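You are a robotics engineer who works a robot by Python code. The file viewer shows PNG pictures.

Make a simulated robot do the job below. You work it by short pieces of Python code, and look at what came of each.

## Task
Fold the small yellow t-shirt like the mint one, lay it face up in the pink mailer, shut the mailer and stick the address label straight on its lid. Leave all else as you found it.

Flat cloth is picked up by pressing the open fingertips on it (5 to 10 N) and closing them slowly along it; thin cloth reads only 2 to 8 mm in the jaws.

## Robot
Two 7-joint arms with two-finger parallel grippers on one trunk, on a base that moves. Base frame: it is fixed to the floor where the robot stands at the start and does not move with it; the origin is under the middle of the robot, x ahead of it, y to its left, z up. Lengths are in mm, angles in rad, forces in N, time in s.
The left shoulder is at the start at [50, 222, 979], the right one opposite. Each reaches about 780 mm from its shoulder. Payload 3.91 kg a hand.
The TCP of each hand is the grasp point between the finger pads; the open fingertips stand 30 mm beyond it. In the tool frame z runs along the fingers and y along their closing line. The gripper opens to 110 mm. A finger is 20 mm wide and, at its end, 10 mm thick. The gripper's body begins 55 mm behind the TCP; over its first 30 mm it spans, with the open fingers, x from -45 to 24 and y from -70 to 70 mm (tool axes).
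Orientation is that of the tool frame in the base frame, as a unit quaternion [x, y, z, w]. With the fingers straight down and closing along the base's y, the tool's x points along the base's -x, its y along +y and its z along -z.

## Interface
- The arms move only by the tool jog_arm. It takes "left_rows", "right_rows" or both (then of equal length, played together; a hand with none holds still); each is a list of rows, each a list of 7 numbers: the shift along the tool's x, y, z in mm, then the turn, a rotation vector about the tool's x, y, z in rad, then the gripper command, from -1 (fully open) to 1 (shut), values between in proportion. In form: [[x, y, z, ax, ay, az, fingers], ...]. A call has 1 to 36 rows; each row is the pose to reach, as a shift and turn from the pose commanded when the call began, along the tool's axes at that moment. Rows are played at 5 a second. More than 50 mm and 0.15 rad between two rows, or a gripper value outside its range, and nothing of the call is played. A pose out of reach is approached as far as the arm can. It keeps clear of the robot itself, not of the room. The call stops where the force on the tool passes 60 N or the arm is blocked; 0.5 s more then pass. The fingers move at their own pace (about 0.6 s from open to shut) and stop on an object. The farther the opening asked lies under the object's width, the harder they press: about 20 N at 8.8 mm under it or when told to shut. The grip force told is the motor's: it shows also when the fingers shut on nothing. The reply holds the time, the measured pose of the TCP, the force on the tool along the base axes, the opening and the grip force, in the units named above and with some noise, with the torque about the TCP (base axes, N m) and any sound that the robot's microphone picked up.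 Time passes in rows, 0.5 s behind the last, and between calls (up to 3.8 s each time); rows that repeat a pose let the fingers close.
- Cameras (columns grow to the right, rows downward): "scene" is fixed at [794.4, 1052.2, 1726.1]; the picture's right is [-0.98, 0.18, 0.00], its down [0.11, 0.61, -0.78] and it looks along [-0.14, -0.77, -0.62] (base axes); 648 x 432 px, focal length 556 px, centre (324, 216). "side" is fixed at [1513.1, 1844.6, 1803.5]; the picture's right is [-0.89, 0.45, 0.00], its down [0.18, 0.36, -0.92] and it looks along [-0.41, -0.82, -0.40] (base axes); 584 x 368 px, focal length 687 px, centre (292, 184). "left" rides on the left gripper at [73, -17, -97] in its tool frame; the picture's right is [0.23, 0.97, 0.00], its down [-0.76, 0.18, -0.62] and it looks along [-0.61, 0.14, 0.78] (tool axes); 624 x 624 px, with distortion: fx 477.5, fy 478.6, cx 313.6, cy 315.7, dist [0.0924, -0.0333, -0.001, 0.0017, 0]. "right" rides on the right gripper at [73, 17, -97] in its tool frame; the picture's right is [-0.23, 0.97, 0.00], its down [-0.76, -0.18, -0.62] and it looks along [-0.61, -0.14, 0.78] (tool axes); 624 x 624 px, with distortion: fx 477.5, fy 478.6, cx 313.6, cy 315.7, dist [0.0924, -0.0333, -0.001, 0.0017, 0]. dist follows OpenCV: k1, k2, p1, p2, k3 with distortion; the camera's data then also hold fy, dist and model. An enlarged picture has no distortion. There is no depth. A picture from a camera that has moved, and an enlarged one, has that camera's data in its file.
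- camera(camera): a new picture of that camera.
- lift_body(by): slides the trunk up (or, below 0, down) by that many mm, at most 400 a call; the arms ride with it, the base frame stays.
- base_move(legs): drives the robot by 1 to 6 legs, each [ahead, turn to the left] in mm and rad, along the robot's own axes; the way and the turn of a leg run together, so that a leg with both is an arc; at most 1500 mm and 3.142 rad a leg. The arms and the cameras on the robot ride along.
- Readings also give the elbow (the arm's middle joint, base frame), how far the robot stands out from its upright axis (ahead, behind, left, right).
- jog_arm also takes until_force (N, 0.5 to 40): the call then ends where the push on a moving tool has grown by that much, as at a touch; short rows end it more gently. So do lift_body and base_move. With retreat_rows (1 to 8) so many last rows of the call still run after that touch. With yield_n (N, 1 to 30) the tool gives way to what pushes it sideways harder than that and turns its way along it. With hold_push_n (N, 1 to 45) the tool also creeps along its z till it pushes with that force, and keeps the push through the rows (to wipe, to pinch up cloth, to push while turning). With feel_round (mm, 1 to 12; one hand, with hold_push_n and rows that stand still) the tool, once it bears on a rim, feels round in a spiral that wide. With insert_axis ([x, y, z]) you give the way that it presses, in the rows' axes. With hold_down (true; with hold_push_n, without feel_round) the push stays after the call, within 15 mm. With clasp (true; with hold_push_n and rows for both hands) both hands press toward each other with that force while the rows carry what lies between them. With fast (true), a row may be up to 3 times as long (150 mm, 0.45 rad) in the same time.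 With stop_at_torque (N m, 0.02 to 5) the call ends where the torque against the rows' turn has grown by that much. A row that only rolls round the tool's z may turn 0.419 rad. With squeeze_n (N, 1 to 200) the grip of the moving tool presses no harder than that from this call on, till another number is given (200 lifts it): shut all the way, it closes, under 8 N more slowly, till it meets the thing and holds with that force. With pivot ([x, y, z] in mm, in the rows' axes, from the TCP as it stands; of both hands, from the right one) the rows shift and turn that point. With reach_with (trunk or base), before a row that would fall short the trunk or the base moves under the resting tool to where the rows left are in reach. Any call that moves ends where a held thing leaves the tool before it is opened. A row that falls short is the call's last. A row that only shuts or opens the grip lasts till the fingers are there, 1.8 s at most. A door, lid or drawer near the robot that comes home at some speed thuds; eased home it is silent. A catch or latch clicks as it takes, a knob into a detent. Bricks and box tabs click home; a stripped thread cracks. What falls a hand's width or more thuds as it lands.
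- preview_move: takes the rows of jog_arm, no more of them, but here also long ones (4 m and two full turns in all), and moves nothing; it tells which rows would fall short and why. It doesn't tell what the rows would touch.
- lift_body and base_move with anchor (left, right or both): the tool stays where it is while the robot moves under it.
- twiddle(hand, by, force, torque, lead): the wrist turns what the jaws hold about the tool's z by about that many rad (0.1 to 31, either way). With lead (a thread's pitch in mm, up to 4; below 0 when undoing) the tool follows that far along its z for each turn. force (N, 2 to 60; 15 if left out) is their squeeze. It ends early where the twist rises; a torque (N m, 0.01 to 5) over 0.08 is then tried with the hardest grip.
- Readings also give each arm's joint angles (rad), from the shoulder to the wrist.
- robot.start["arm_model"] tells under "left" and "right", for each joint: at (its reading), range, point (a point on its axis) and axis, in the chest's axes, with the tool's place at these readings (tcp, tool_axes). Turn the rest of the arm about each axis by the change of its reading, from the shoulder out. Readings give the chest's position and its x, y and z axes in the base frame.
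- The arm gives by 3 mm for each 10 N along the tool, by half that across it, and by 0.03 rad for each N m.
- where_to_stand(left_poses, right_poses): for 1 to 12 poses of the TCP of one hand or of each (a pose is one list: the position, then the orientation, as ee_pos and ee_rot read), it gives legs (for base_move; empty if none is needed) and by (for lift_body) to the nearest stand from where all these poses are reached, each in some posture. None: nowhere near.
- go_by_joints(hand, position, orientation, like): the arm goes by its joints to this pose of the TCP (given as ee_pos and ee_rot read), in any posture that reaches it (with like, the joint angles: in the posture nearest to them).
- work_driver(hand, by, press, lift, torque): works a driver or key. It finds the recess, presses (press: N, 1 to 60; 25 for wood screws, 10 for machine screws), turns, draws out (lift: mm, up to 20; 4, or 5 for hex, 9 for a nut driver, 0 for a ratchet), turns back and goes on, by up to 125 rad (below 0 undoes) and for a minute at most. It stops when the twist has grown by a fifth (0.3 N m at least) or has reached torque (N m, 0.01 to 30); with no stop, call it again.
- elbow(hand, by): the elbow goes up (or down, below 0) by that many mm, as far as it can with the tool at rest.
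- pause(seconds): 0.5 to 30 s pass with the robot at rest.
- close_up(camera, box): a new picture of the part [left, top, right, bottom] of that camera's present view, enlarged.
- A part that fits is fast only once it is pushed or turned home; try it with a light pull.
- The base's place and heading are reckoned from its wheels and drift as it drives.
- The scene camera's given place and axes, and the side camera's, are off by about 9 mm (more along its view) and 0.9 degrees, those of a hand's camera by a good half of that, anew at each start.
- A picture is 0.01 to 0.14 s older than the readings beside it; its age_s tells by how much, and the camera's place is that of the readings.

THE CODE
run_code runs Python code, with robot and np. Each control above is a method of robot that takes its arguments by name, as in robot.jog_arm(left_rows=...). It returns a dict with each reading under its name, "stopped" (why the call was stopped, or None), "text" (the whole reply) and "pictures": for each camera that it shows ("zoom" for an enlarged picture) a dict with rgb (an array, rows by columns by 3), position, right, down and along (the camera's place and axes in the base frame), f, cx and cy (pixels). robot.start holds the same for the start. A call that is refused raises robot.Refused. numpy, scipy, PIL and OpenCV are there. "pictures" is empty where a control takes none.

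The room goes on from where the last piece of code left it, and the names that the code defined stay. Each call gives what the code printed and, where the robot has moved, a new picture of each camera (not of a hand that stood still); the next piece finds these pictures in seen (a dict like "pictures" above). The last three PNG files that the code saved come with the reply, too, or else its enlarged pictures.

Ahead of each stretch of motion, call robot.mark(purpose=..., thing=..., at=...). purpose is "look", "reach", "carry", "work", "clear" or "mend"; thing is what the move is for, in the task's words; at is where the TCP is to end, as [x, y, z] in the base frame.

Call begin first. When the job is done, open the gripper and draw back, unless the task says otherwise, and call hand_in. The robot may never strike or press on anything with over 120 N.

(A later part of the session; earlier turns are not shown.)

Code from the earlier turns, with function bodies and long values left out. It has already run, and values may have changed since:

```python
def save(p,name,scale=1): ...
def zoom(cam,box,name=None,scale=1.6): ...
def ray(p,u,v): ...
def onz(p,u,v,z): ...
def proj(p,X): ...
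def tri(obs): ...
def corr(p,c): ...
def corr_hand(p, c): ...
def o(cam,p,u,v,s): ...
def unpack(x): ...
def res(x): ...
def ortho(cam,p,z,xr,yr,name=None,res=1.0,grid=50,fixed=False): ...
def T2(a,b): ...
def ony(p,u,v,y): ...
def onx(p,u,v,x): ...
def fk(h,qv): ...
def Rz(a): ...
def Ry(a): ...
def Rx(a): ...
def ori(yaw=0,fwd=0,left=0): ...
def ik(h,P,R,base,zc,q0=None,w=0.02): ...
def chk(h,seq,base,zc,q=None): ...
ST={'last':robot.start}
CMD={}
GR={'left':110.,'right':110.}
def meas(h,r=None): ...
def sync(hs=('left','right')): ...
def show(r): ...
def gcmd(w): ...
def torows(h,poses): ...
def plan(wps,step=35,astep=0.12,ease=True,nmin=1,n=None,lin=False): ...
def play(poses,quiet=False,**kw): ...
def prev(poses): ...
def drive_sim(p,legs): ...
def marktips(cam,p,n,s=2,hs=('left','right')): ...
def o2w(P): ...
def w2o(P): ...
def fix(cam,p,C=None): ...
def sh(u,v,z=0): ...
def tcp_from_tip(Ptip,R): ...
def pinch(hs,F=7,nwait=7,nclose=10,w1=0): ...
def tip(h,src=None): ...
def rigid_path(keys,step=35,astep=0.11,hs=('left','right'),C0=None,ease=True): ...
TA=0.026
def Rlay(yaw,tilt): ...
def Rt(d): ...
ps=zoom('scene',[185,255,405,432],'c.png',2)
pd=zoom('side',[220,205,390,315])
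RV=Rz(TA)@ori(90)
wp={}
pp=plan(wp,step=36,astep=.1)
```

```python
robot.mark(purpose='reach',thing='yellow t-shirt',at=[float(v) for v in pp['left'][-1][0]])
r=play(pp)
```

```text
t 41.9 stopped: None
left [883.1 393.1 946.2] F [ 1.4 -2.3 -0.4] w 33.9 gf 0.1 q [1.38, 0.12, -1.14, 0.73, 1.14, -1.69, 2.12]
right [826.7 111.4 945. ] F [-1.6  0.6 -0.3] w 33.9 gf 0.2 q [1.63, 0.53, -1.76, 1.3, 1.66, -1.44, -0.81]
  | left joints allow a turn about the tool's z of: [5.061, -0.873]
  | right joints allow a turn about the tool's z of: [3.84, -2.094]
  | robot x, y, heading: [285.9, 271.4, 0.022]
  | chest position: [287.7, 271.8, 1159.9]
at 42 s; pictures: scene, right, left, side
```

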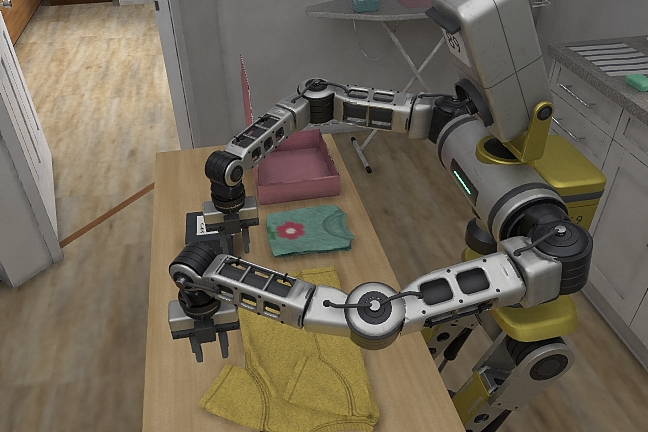

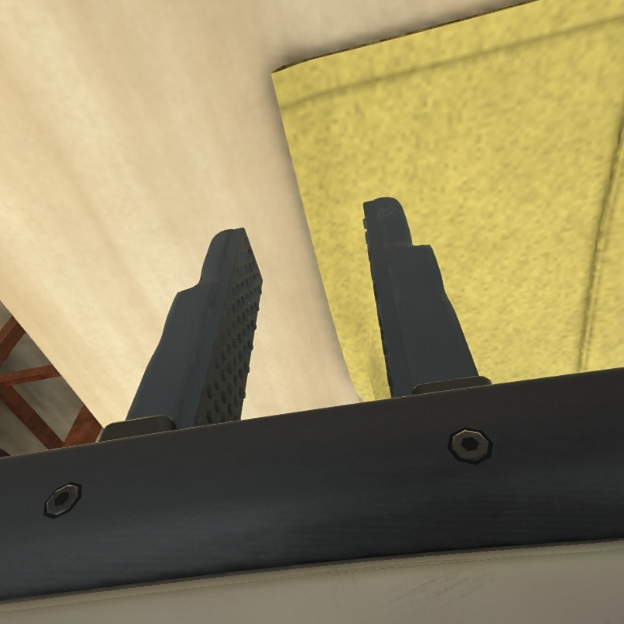

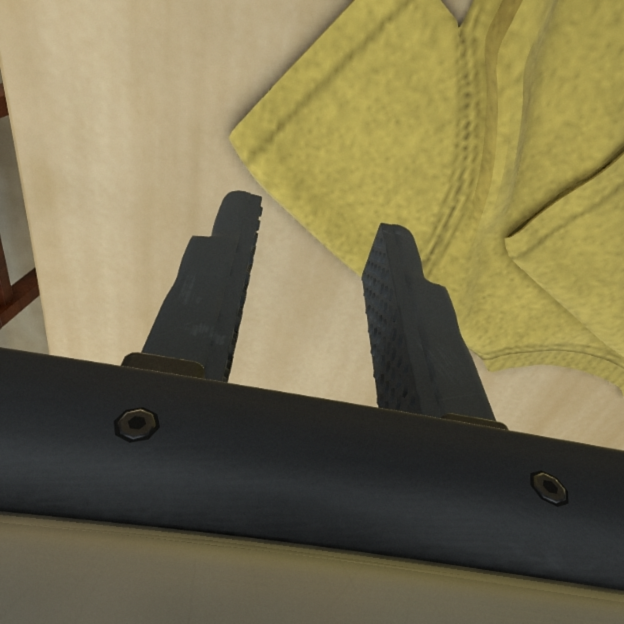

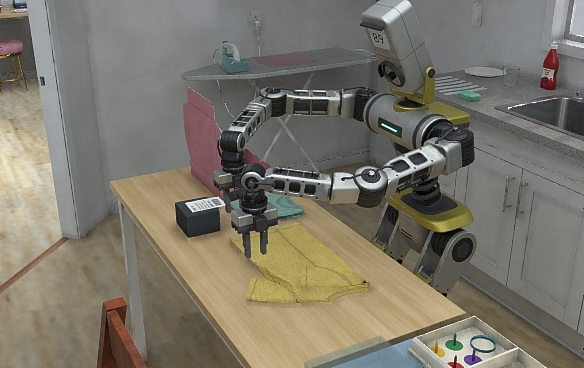

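```python
qL=fix('left',seen['left']); qR=fix('right',seen['right'])
print('hem corner',tri([(qR,272,72),(fix('scene',ps),357/2,113/2)]),onz(qR,272,72,805),onz(qR,298,185,805),onz(qR,330,315,805))
print('sleeve tip',tri([(qL,229,138),(fix('scene',ps),180/2,728/2)]),onz(qL,229,138,805),onz(qL,350,2,805))
print('sleeveA tip',tri([(qL,505,243),(fix('scene',ps),588/2,697/2)]))
ortho('left',seen['left'],805,(650,1000),(280,580),'a.png',res=.4,grid=25)
ortho('right',seen['right'],805,(650,950),(20,320),'b.png',res=.4,grid=25)
```

```text
hem corner (array([837.7,  83.3, 810. ]), [0.8, 0.8]) [839.   84.2 805. ] [839.  137.1 805. ] [837.8 224.9 805. ]
sleeve tip (array([923.1, 410.2, 805.8]), [0.4, 0.4]) [922.8 410.4 805. ] [882.2 344.1 805. ]
sleeveA tip (array([766. , 427.5, 809.1]), [0.0, 0.0])
at 42 s; pictures: a.png, b.png
```

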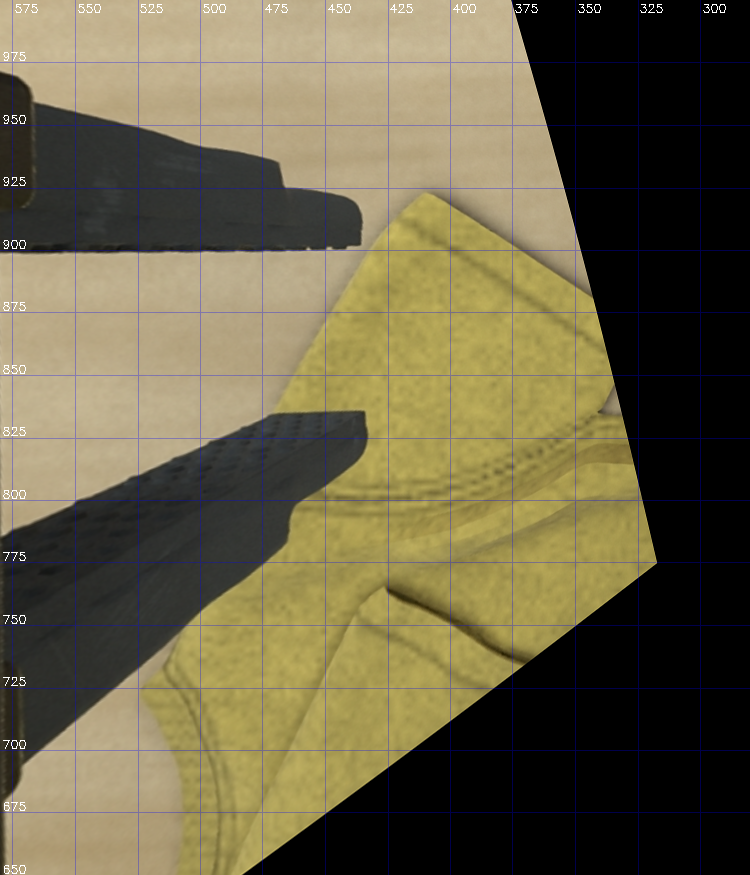

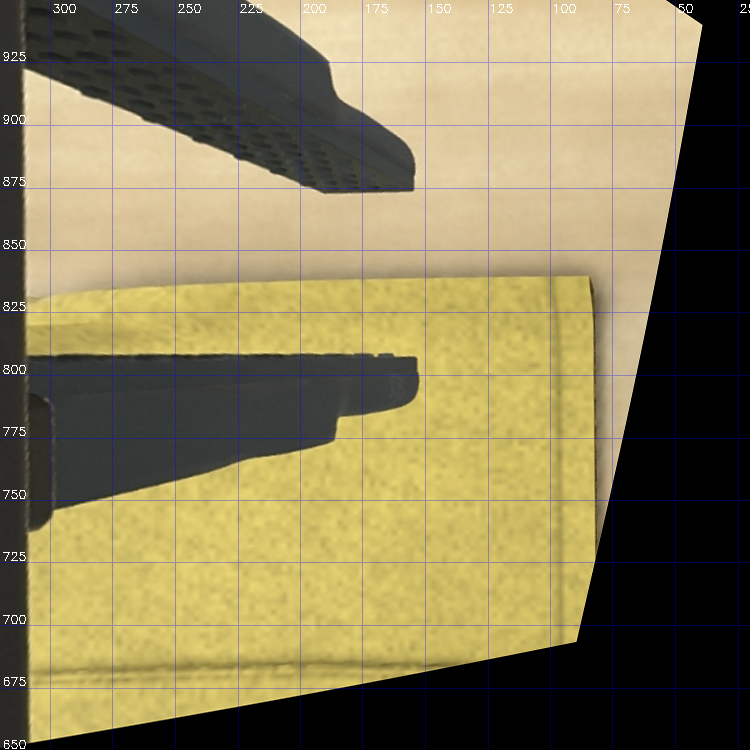

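```python
robot.mark(purpose='reach',thing='yellow t-shirt',at=[890,404,833])
r=show(robot.lift_body(by=-98)); sync()
def pinch2(tg,F=7,nwait=5,ws=(29,24,19,14,9,0,0,0)):
    """tg: hand -> (start xy, unit direction toward the finger that stays still or None)"""
    poses={}
    for h,(xy,d) in tg.items():
        P,R=CMD[h]; w0=ST['last'][h+'_grip_width']; P1=np.r_[xy,P[2]] if xy is not None else P
        d=np.zeros(3) if d is None else np.array(d,float)
        poses[h]=[(P1,R,GR[h])]*nwait+[(P1+d*(w0-max(w,4))/2,R,w) for w in ws]
    return play(poses,hold_push_n=F)
robot.mark(purpose='work',thing='yellow t-shirt',at=[875,404,833])
r=pinch2({'left':([890,404],[-1,0,0]),'right':([825.5,110],[-1,0,0])})
```

```text
t 43.6 stopped: None
left [883.1 392.7 848.6] F [ 1.4 -0.6  1. ] w 33.9 gf 0.0 q [1.39, 0.13, -1.17, 0.74, 1.17, -1.68, 2.13]
right [826.4 111.5 847.5] F [-2.1 -0.5 -0.3] w 33.9 gf 0.1 q [1.65, 0.52, -1.79, 1.31, 1.69, -1.42, -0.81]
  | robot x, y, heading: [285.9, 271.4, 0.022]
  | chest position: [287.6, 271.8, 1060.6]
t 46.4 stopped: None
left [874.6 404.4 831.1] F [ 0.7 -0.3  3.8] w 0.0 gf 14.3 q [1.33, 0.2, -1.16, 0.84, 1.16, -1.67, 2.16]
right [810.9 110.5 832.2] F [2.8 1.1 7.2] w 3.3 gf 13.1 q [1.63, 0.57, -1.79, 1.4, 1.65, -1.39, -0.75]
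  | left_mean force: [1.13, 0.26, 2.83]
  | right_mean force: [2.65, 1.44, 7.71]
  | left joints allow a turn about the tool's z of: [5.061, -0.873]
  | right joints allow a turn about the tool's z of: [3.665, -2.094]
  | robot x, y, heading: [285.9, 271.4, 0.022]
  | chest position: [287.3, 271.9, 1060.7]
at 46 s; pictures: scene, right, left, side
```

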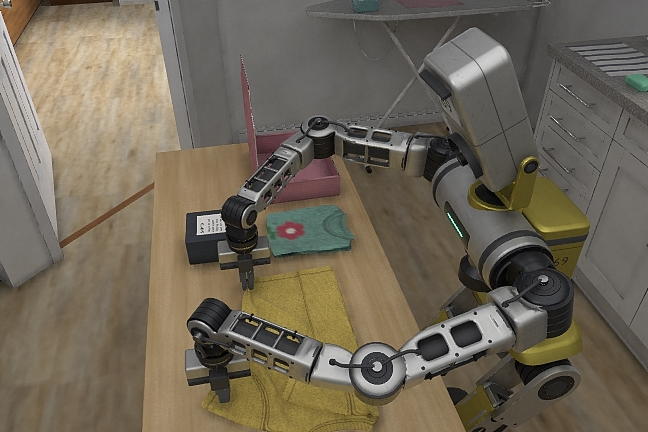

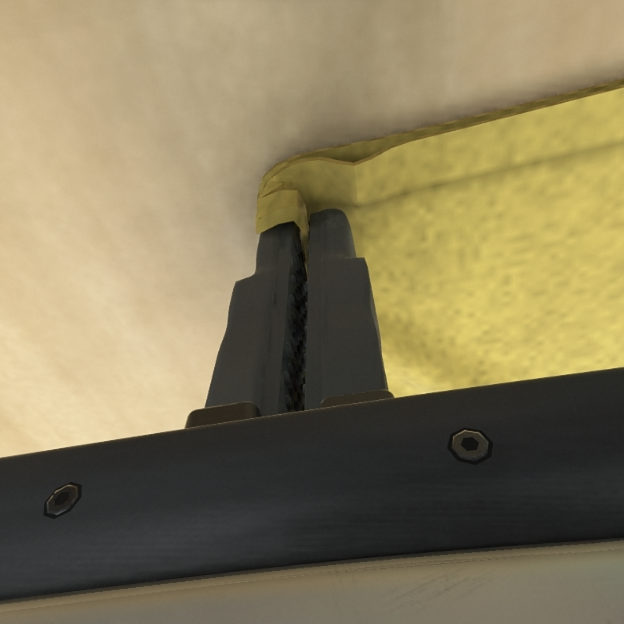

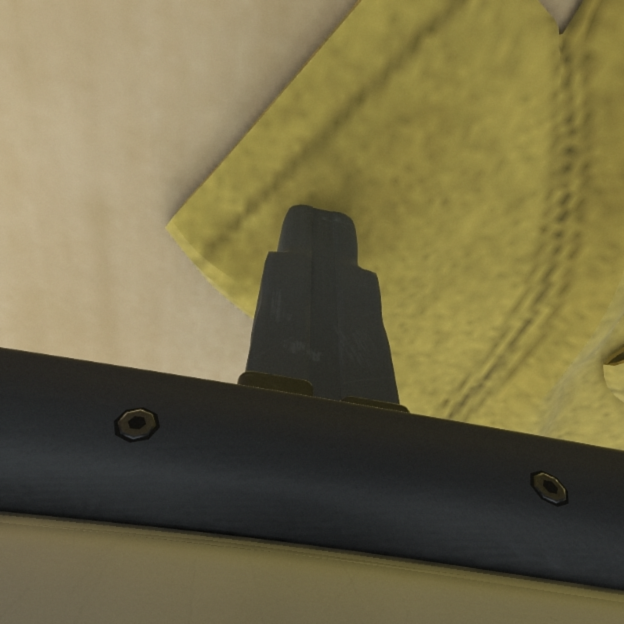

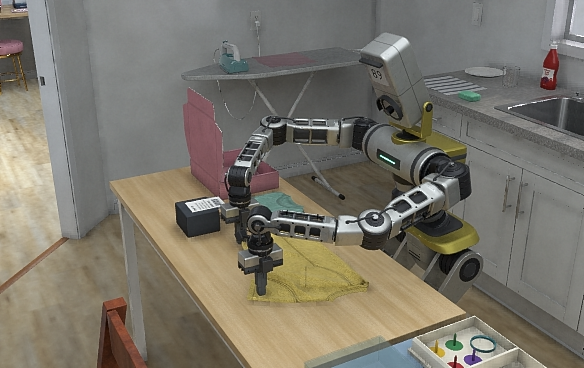

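```python
p=zoom('right',[200,110,400,310],'a.png',1.5)
robot.mark(purpose='mend',thing='yellow t-shirt',at=[890,404,832])
P,R=CMD['left']
poses={'left':[([876,404,838],R,0),([882,404,840],R,36),([889,404,839],R,36),([889,404,836],R,36)]}
r=play(poses)
P,R=CMD['left']
r=play({'left':[(P,R,36)]*7},hold_push_n=7)
```

```text
t 47.5 stopped: None
left [889.1 403.8 833.9] F [-0.4 -1.4  1.7] w 36.0 gf 0.0 q [1.37, 0.12, -1.16, 0.67, 1.15, -1.65, 2.07]
right [810.9 110.5 832.2] F [2.4 1.1 7.4] w 3.3 gf 12.2 q [1.63, 0.57, -1.79, 1.4, 1.65, -1.39, -0.75]
  | left joints allow a turn about the tool's z of: [5.061, -0.873]
  | robot x, y, heading: [285.9, 271.4, 0.022]
  | chest position: [287.4, 272.0, 1060.7]
t 49.2 stopped: None
left [889.3 403.6 830.9] F [-1.4 -0.5  7.7] w 36.0 gf 0.1 q [1.37, 0.12, -1.16, 0.67, 1.14, -1.64, 2.07]
right [810.5 110.4 832.2] F [2.6 1.2 6.8] w 3.3 gf 13.0 q [1.63, 0.57, -1.79, 1.4, 1.65, -1.39, -0.75]
  | left_mean force: [-0.66, -0.62, 4.42]
  | right_mean force: [2.58, 1.34, 6.94]
  | left joints allow a turn about the tool's z of: [5.061, -0.873]
  | robot x, y, heading: [285.9, 271.4, 0.022]
  | chest position: [286.9, 271.8, 1060.7]
at 49 s; pictures: scene, left, side, a.png
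```

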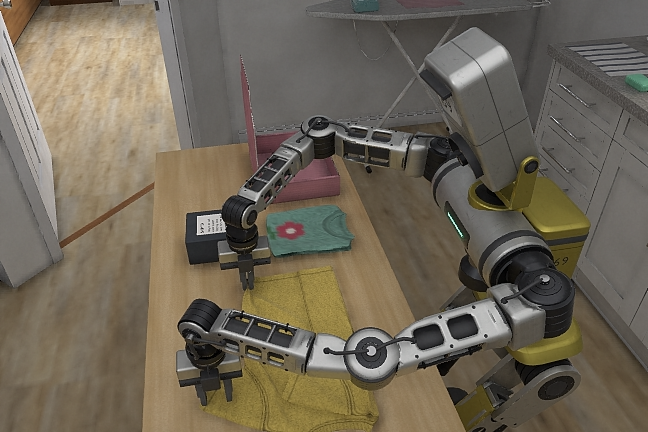

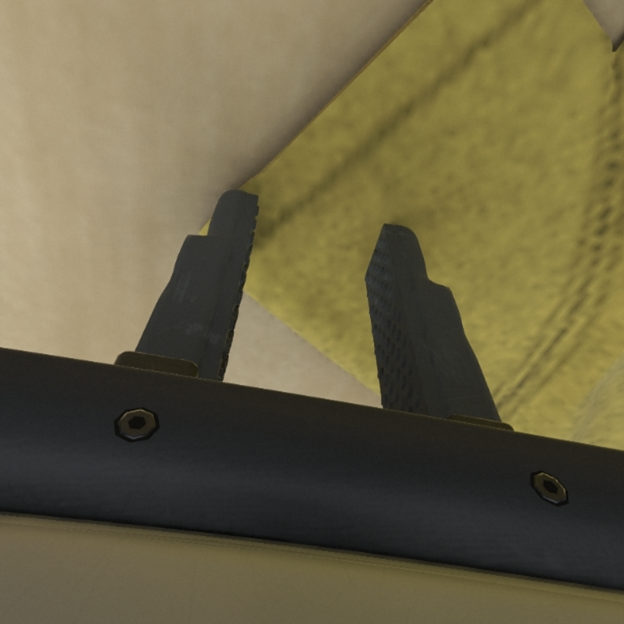

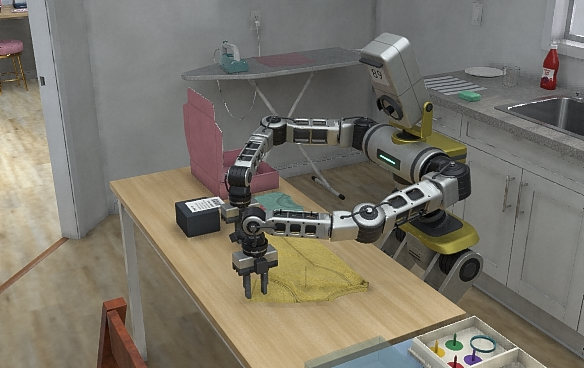

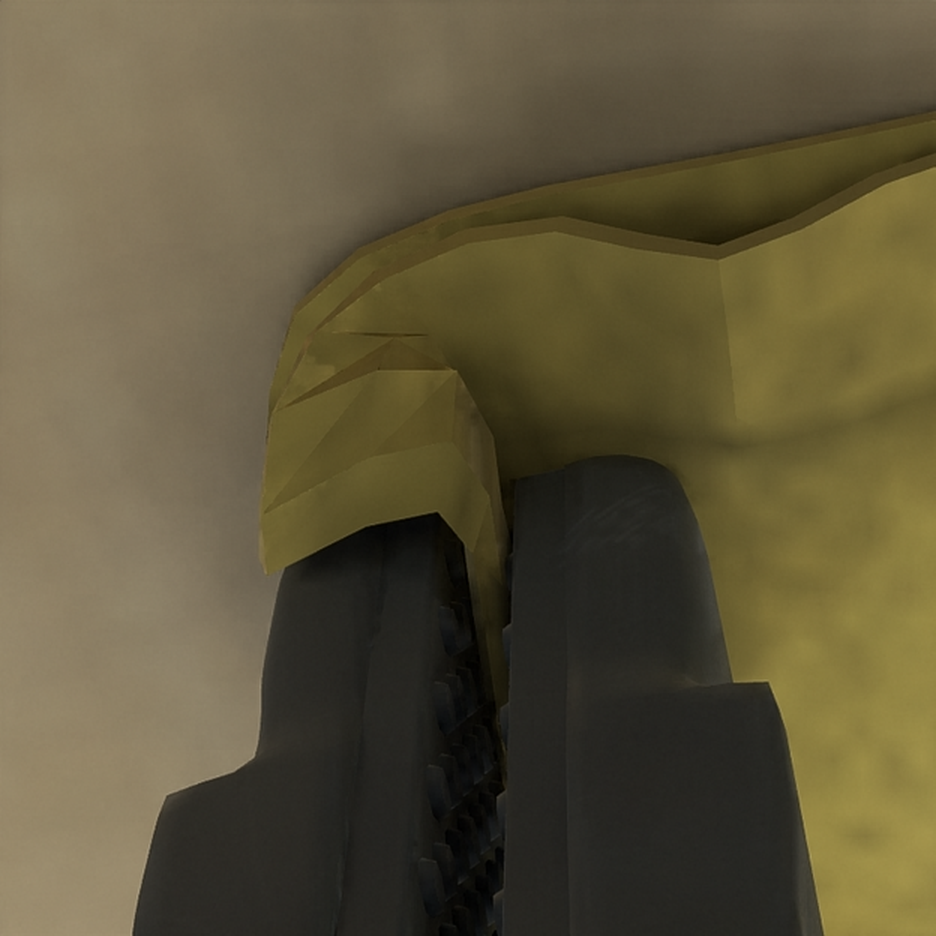

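```python
robot.mark(purpose='work',thing='yellow t-shirt',at=[879,404,831])
r=pinch2({'left':(None,[-0.6,0,0])},F=8,nwait=1,ws=(32,28,24,20,16,12,8,0,0,0))
```

```text
t 51.6 stopped: None
left [880.6 404.1 830.9] F [ 3.4 -1.3  8.2] w 2.4 gf 8.0 q [1.34, 0.17, -1.15, 0.78, 1.14, -1.66, 2.12]
right [810.5 110.4 832.2] F [2.4 1.1 6.8] w 3.3 gf 12.6 q [1.63, 0.57, -1.79, 1.4, 1.65, -1.39, -0.75]
  | left_mean force: [3.31, -1.4, 8.61]
  | right_mean force: [2.38, 1.32, 6.84]
  | left joints allow a turn about the tool's z of: [5.061, -0.873]
  | robot x, y, heading: [285.9, 271.4, 0.022]
  | chest position: [287.0, 271.8, 1060.7]
at 52 s; pictures: scene, left, side
```

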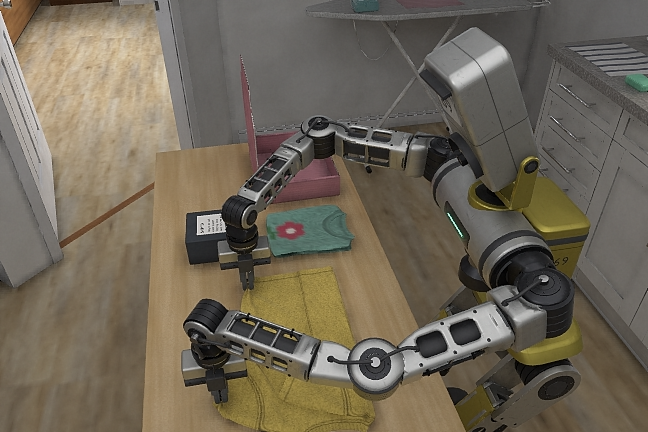

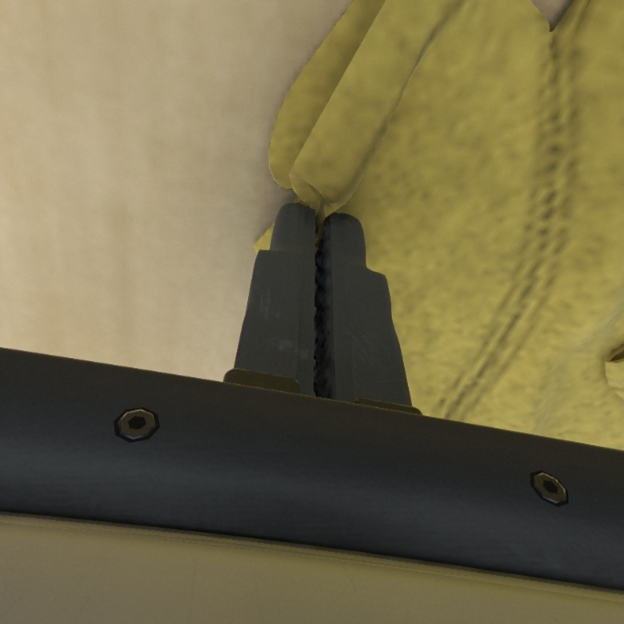

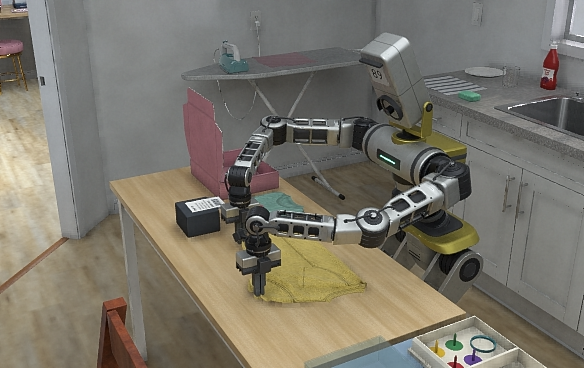

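```python
ps=zoom('scene',[185,255,405,432])
ortho('scene',ps,806,(560,1000),(30,600),'a.png',res=.55)
def arc_fold(h,xt,zend,tilt_end,N,dy=0,bend=15,top=0.93):
    T=tip(h); R=CMD[h][1]; L=T[0]-xt; out=[]
    v=np.minimum(1,np.minimum(np.arange(1,N+1),np.arange(N,0,-1))/2.5); s=np.cumsum(v)/v.sum()
    for a in s:
        th=a*np.pi; rr=L-bend*a
        x=xt+rr*np.cos(th); z=T[2]+(zend-T[2])*a+top*rr*np.sin(th)
        Rn=Rt(tilt_end*np.clip((a-0.25)/0.7,0,1))@R
        out.append((tcp_from_tip([x,T[1]+dy*a,z],Rn),Rn,0))
    return out
pp={'left':arc_fold('left',765,824,32,20),'right':arc_fold('right',768,821,38,20,top=0.9)}
prev(pp)
for a,b in zip(pp['left'][1::3],pp['right'][1::3]): print(a[0]+a[1]@[0,0,30],b[0]+b[1]@[0,0,30])
```

```text
rows 20 every row is in reach
[877.3 403.9 824.1] [809.2 110.5 811.1]
[849.6 403.9 874.8] [797.9 110.5 829.9]
[801.8 403.9 906.2] [780.5 110.5 841.1]
[746.8 403.9 912.1] [762.1 110.5 843.4]
[698.8 403.9 893.2] [747.6 110.5 838.2]
[669.7 403.9 856.2] [740.2 110.5 828.6]
[664.3 403.9 824. ] [739.9 110.5 821. ]
at 52 s; pictures: scene, side, a.png
```

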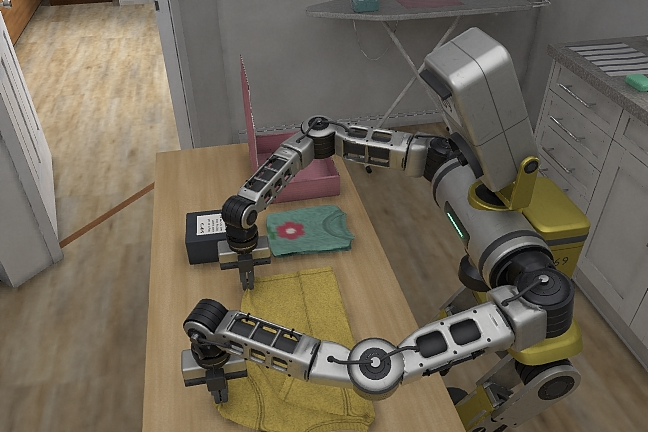

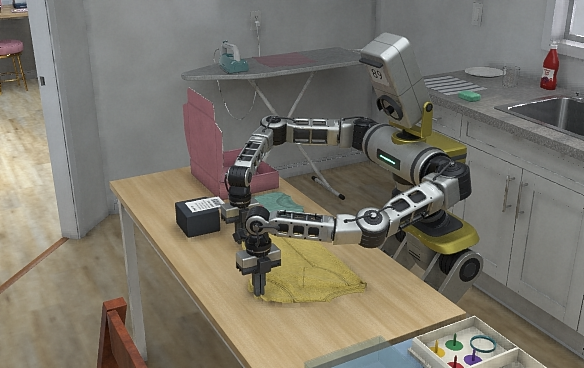

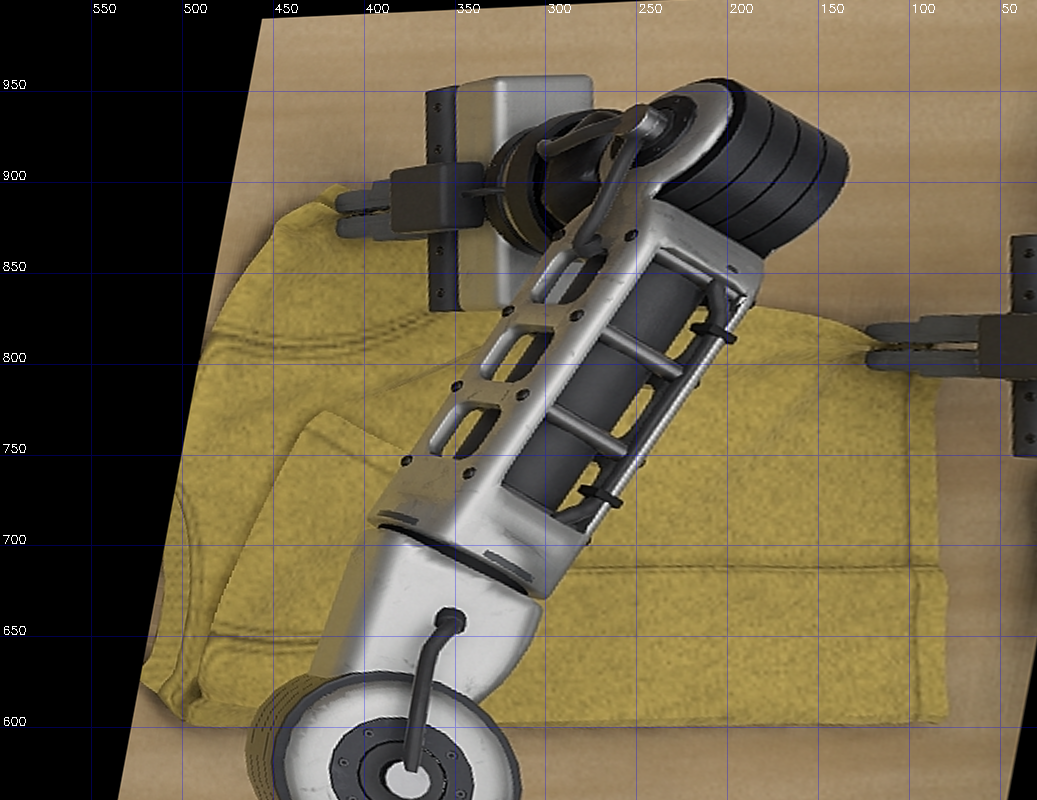

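```python
pp={'left':arc_fold('left',770,824,32,20),'right':arc_fold('right',769,821,40,20,top=0.9)}
robot.mark(purpose='work',thing='yellow t-shirt',at=[float(v) for v in pp['left'][-1][0]])
r=play(pp)
ps=zoom('scene',[185,255,405,432],'c.png',2)
pd=zoom('side',[220,205,390,315],'b.png',2)
```

```text
t 55.9 stopped: None
left [657.6 403.1 845.9] F [ 0.7 -2.3  0.8] w 2.4 gf 7.8 q [1.0, 0.71, -1.24, 2.4, 0.66, -1.8, 3.0]
right [721.7 109.4 839.7] F [ 0.2  2.  -2. ] w 2.7 gf 12.3 q [1.62, 0.9, -1.94, 2.31, 0.65, -1.28, 0.06]
  | left joints allow a turn about the tool's z of: [6.283, -0.349]
  | right joints allow a turn about the tool's z of: [4.363, -3.491]
  | robot x, y, heading: [285.9, 271.4, 0.022]
  | chest position: [287.8, 271.8, 1061.3]
at 56 s; pictures: scene, right, left, side, c.png, b.png
```

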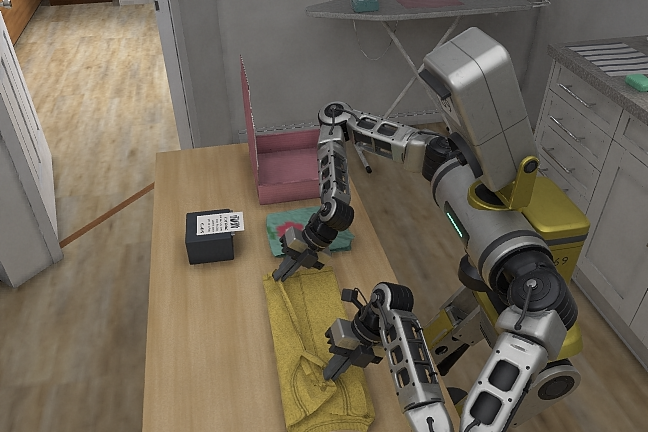

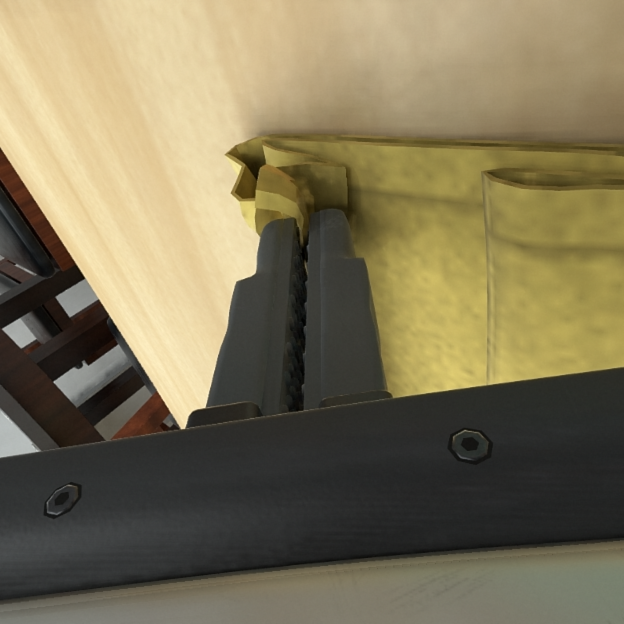

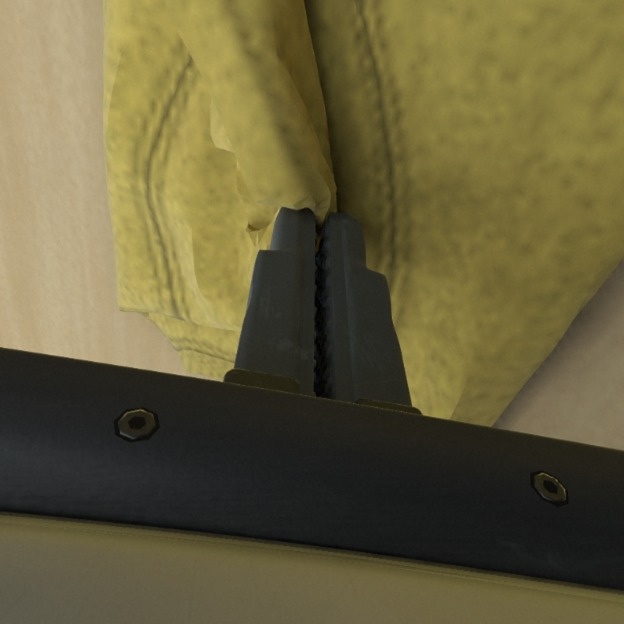

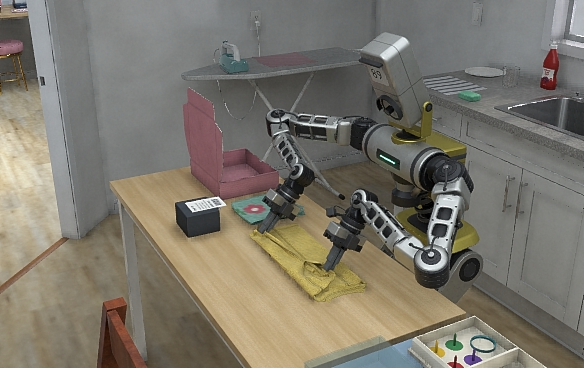

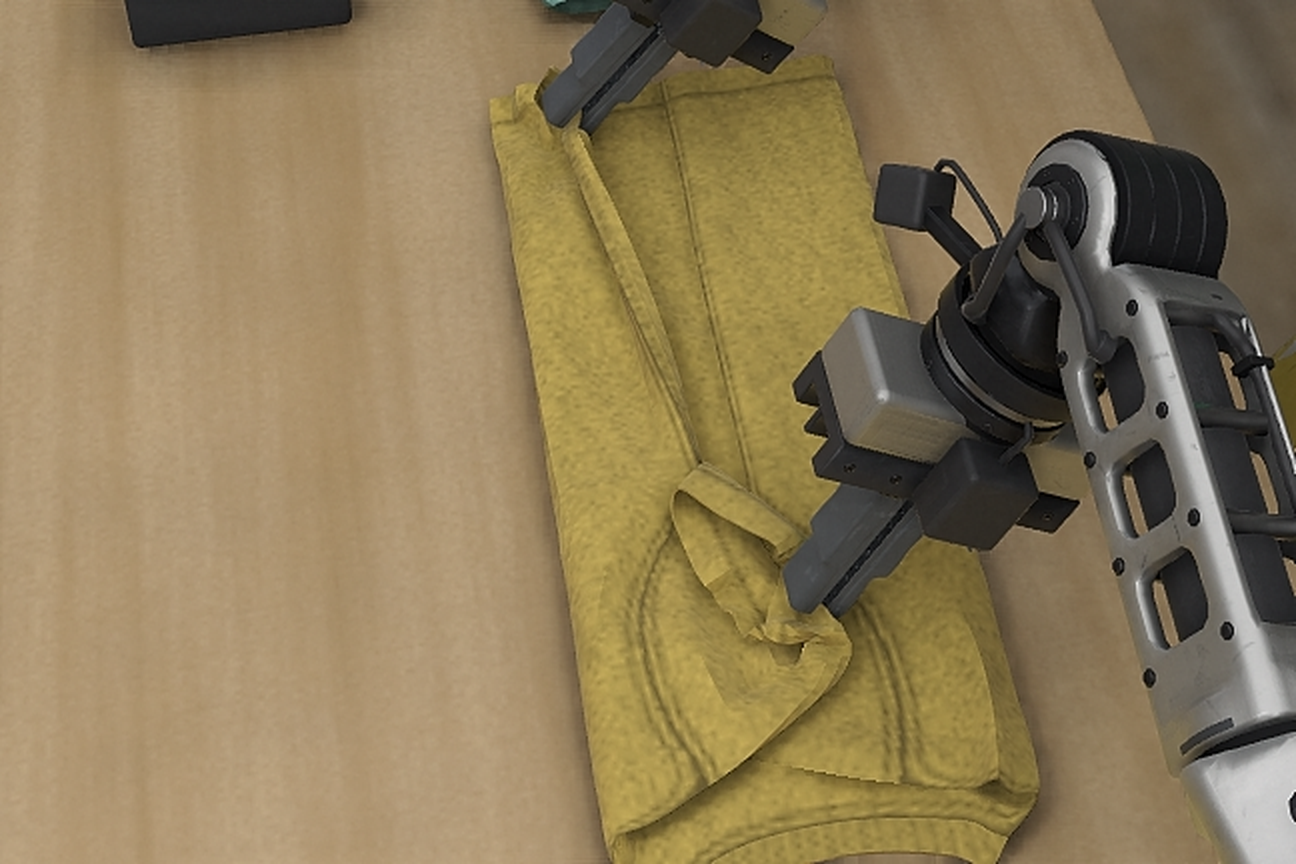

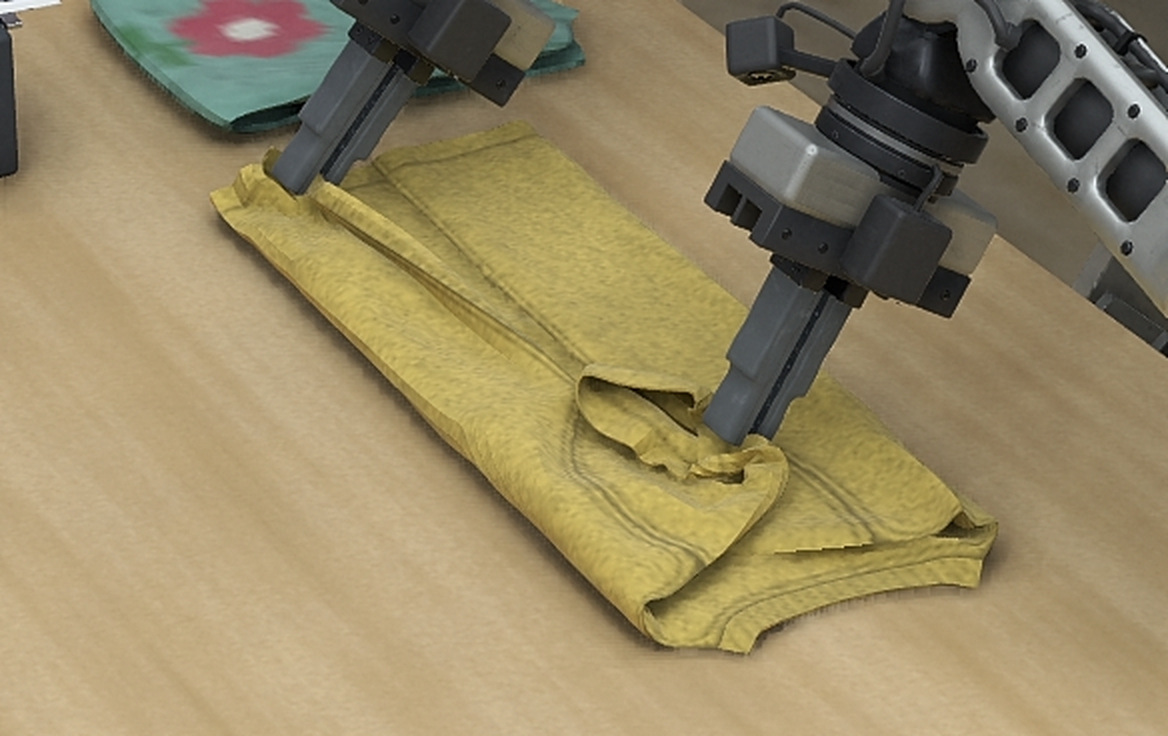

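```python
ortho('scene',ps,808,(560,850),(30,600),'a.png',res=.5,grid=25)
ortho('side',pd,808,(560,850),(30,600),'b.png',res=.5,grid=25)
p=zoom('right',[200,100,400,300],'c.png',1.5)
print(tip('left'),tip('right'))
```

```text
[674.3 403.9 824. ] [741.9 110.5 821. ]
at 56 s; pictures: a.png, b.png, c.png
```

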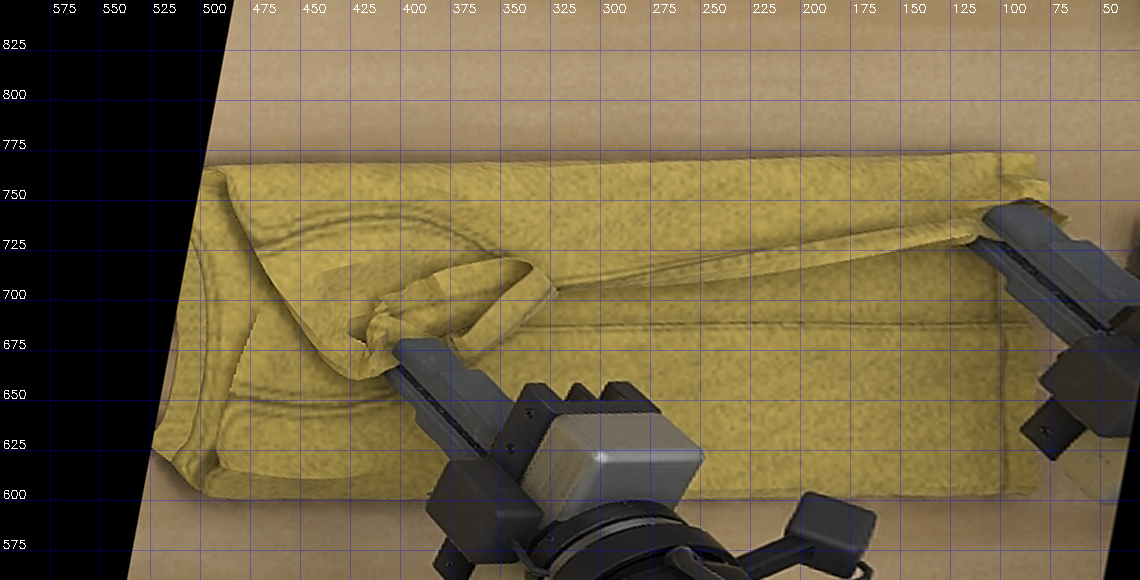

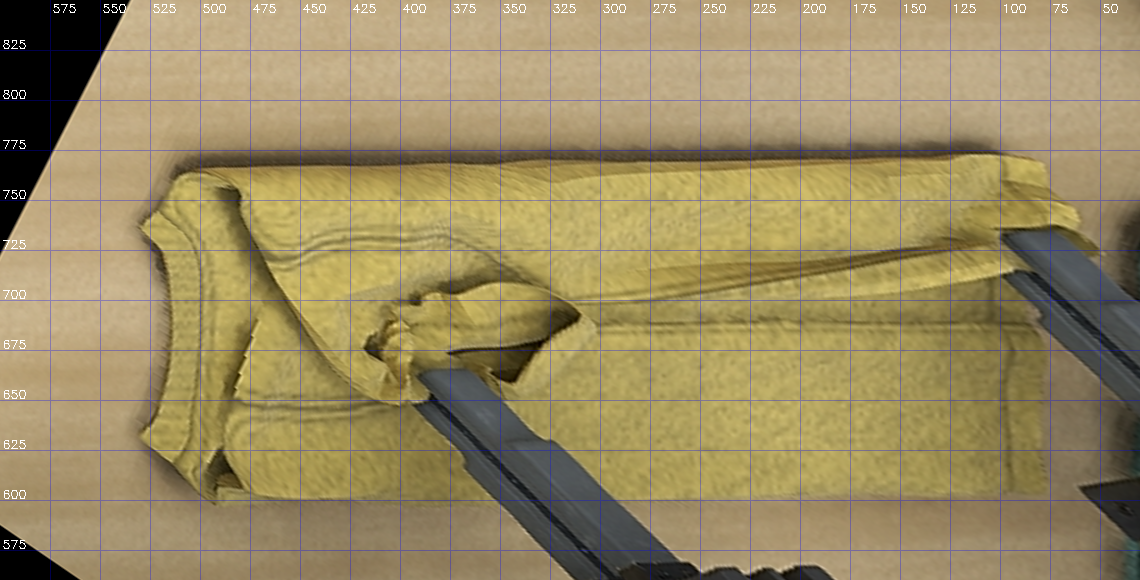

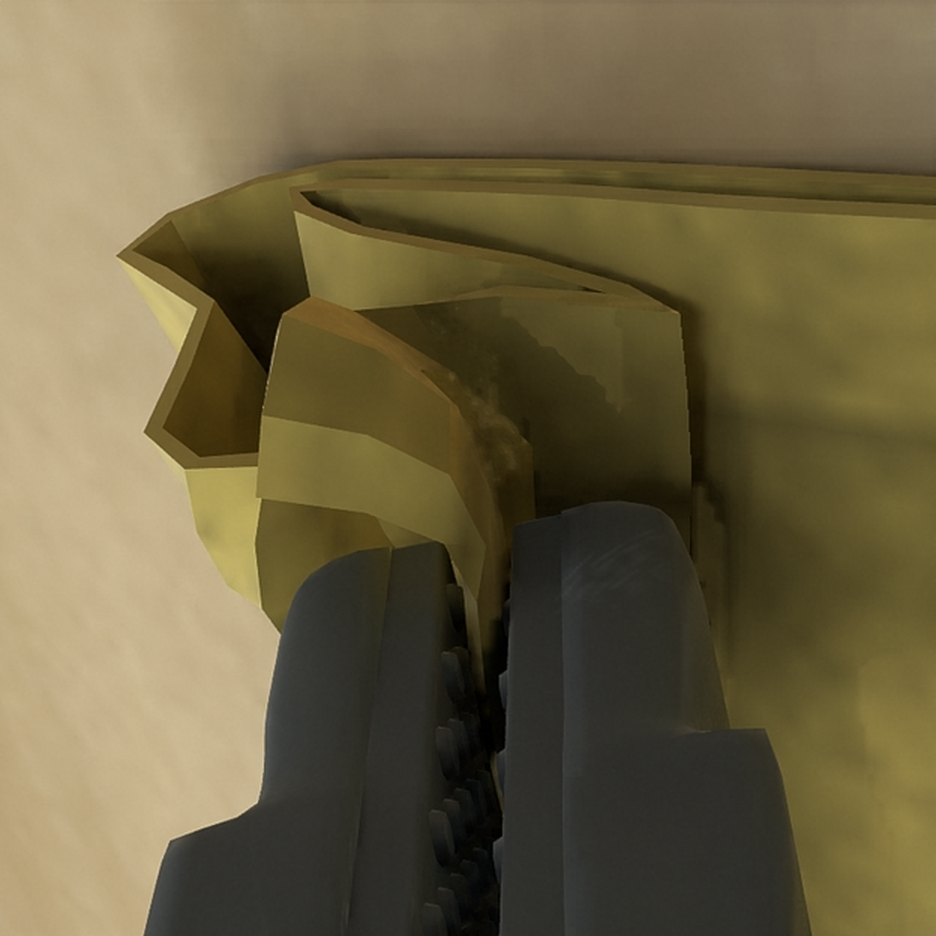

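```python
def prev(poses):
    hs=list(poses); N=len(poses[hs[0]]); idx=np.unique(np.linspace(0,N-1,min(N,36)).round().astype(int))
    r=robot.preview_move(**{h+'_rows':torows(h,[poses[h][i] for i in idx]) for h in hs}); print('rows',N,r['text'])
    return r['text'].startswith('every row')
def atT(h,dT,dt,w):
    R=Rt(dt)@CMD[h][1]; return (tcp_from_tip(tip(h)+dT,R),R,w)
pp={'right':[atT('right',[-7,0,0],0,0),atT('right',[-15,0,-1],0,0),atT('right',[-20,0,-1],0,0),atT('right',[-20,0,-1],0,20),atT('right',[-20,0,-1],0,20),
   atT('right',[-28,0,1],-3,20),atT('right',[-38,0,7],-9,20),atT('right',[-42,0,24],-16,24),atT('right',[-42,0,48],-23,28),atT('right',[-42,0,68],-28,32)],
 'left':[atT('left',[-2,0,0],0,0),atT('left',[-4,0,0],-1,0),atT('left',[-6,0,0],-2,0),atT('left',[-6,0,0],-2,20),atT('left',[-6,0,0],-2,20),
   atT('left',[-14,0,2],-6,20),atT('left',[-24,0,8],-12,20),atT('left',[-26,0,26],-19,24),atT('left',[-16,-4,52],-25,28),atT('left',[0,-10,76],-29,32)]}
ok=prev(pp)
if ok:
    robot.mark(purpose='clear',thing='yellow t-shirt',at=[float(v) for v in pp['left'][-1][0]])
    r=play(pp)
    ps=zoom('scene',[185,255,405,432],'c.png',2)
    pd=zoom('side',[220,205,390,315],'b.png',2)
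```

```text
rows 10 every row is in reach
t 58.8 stopped: None
left [672.2 393.6 927.2] F [ 0.3 -0.3 -0.3] w 32.4 gf 0.0 q [1.4, 0.61, -1.17, 2.0, 1.52, -1.89, 2.92]
right [693.9 110.2 915.1] F [-0.4  2.6  0.4] w 32.1 gf 0.0 q [1.86, 0.86, -1.76, 2.12, 1.55, -1.44, -0.32]
  | left joints allow a turn about the tool's z of: [5.934, 0.0]
  | right joints allow a turn about the tool's z of: [3.316, -2.618]
  | robot x, y, heading: [285.8, 271.4, 0.022]
  | chest position: [287.7, 271.8, 1060.6]
at 59 s; pictures: scene, right, left, side, c.png, b.png
```

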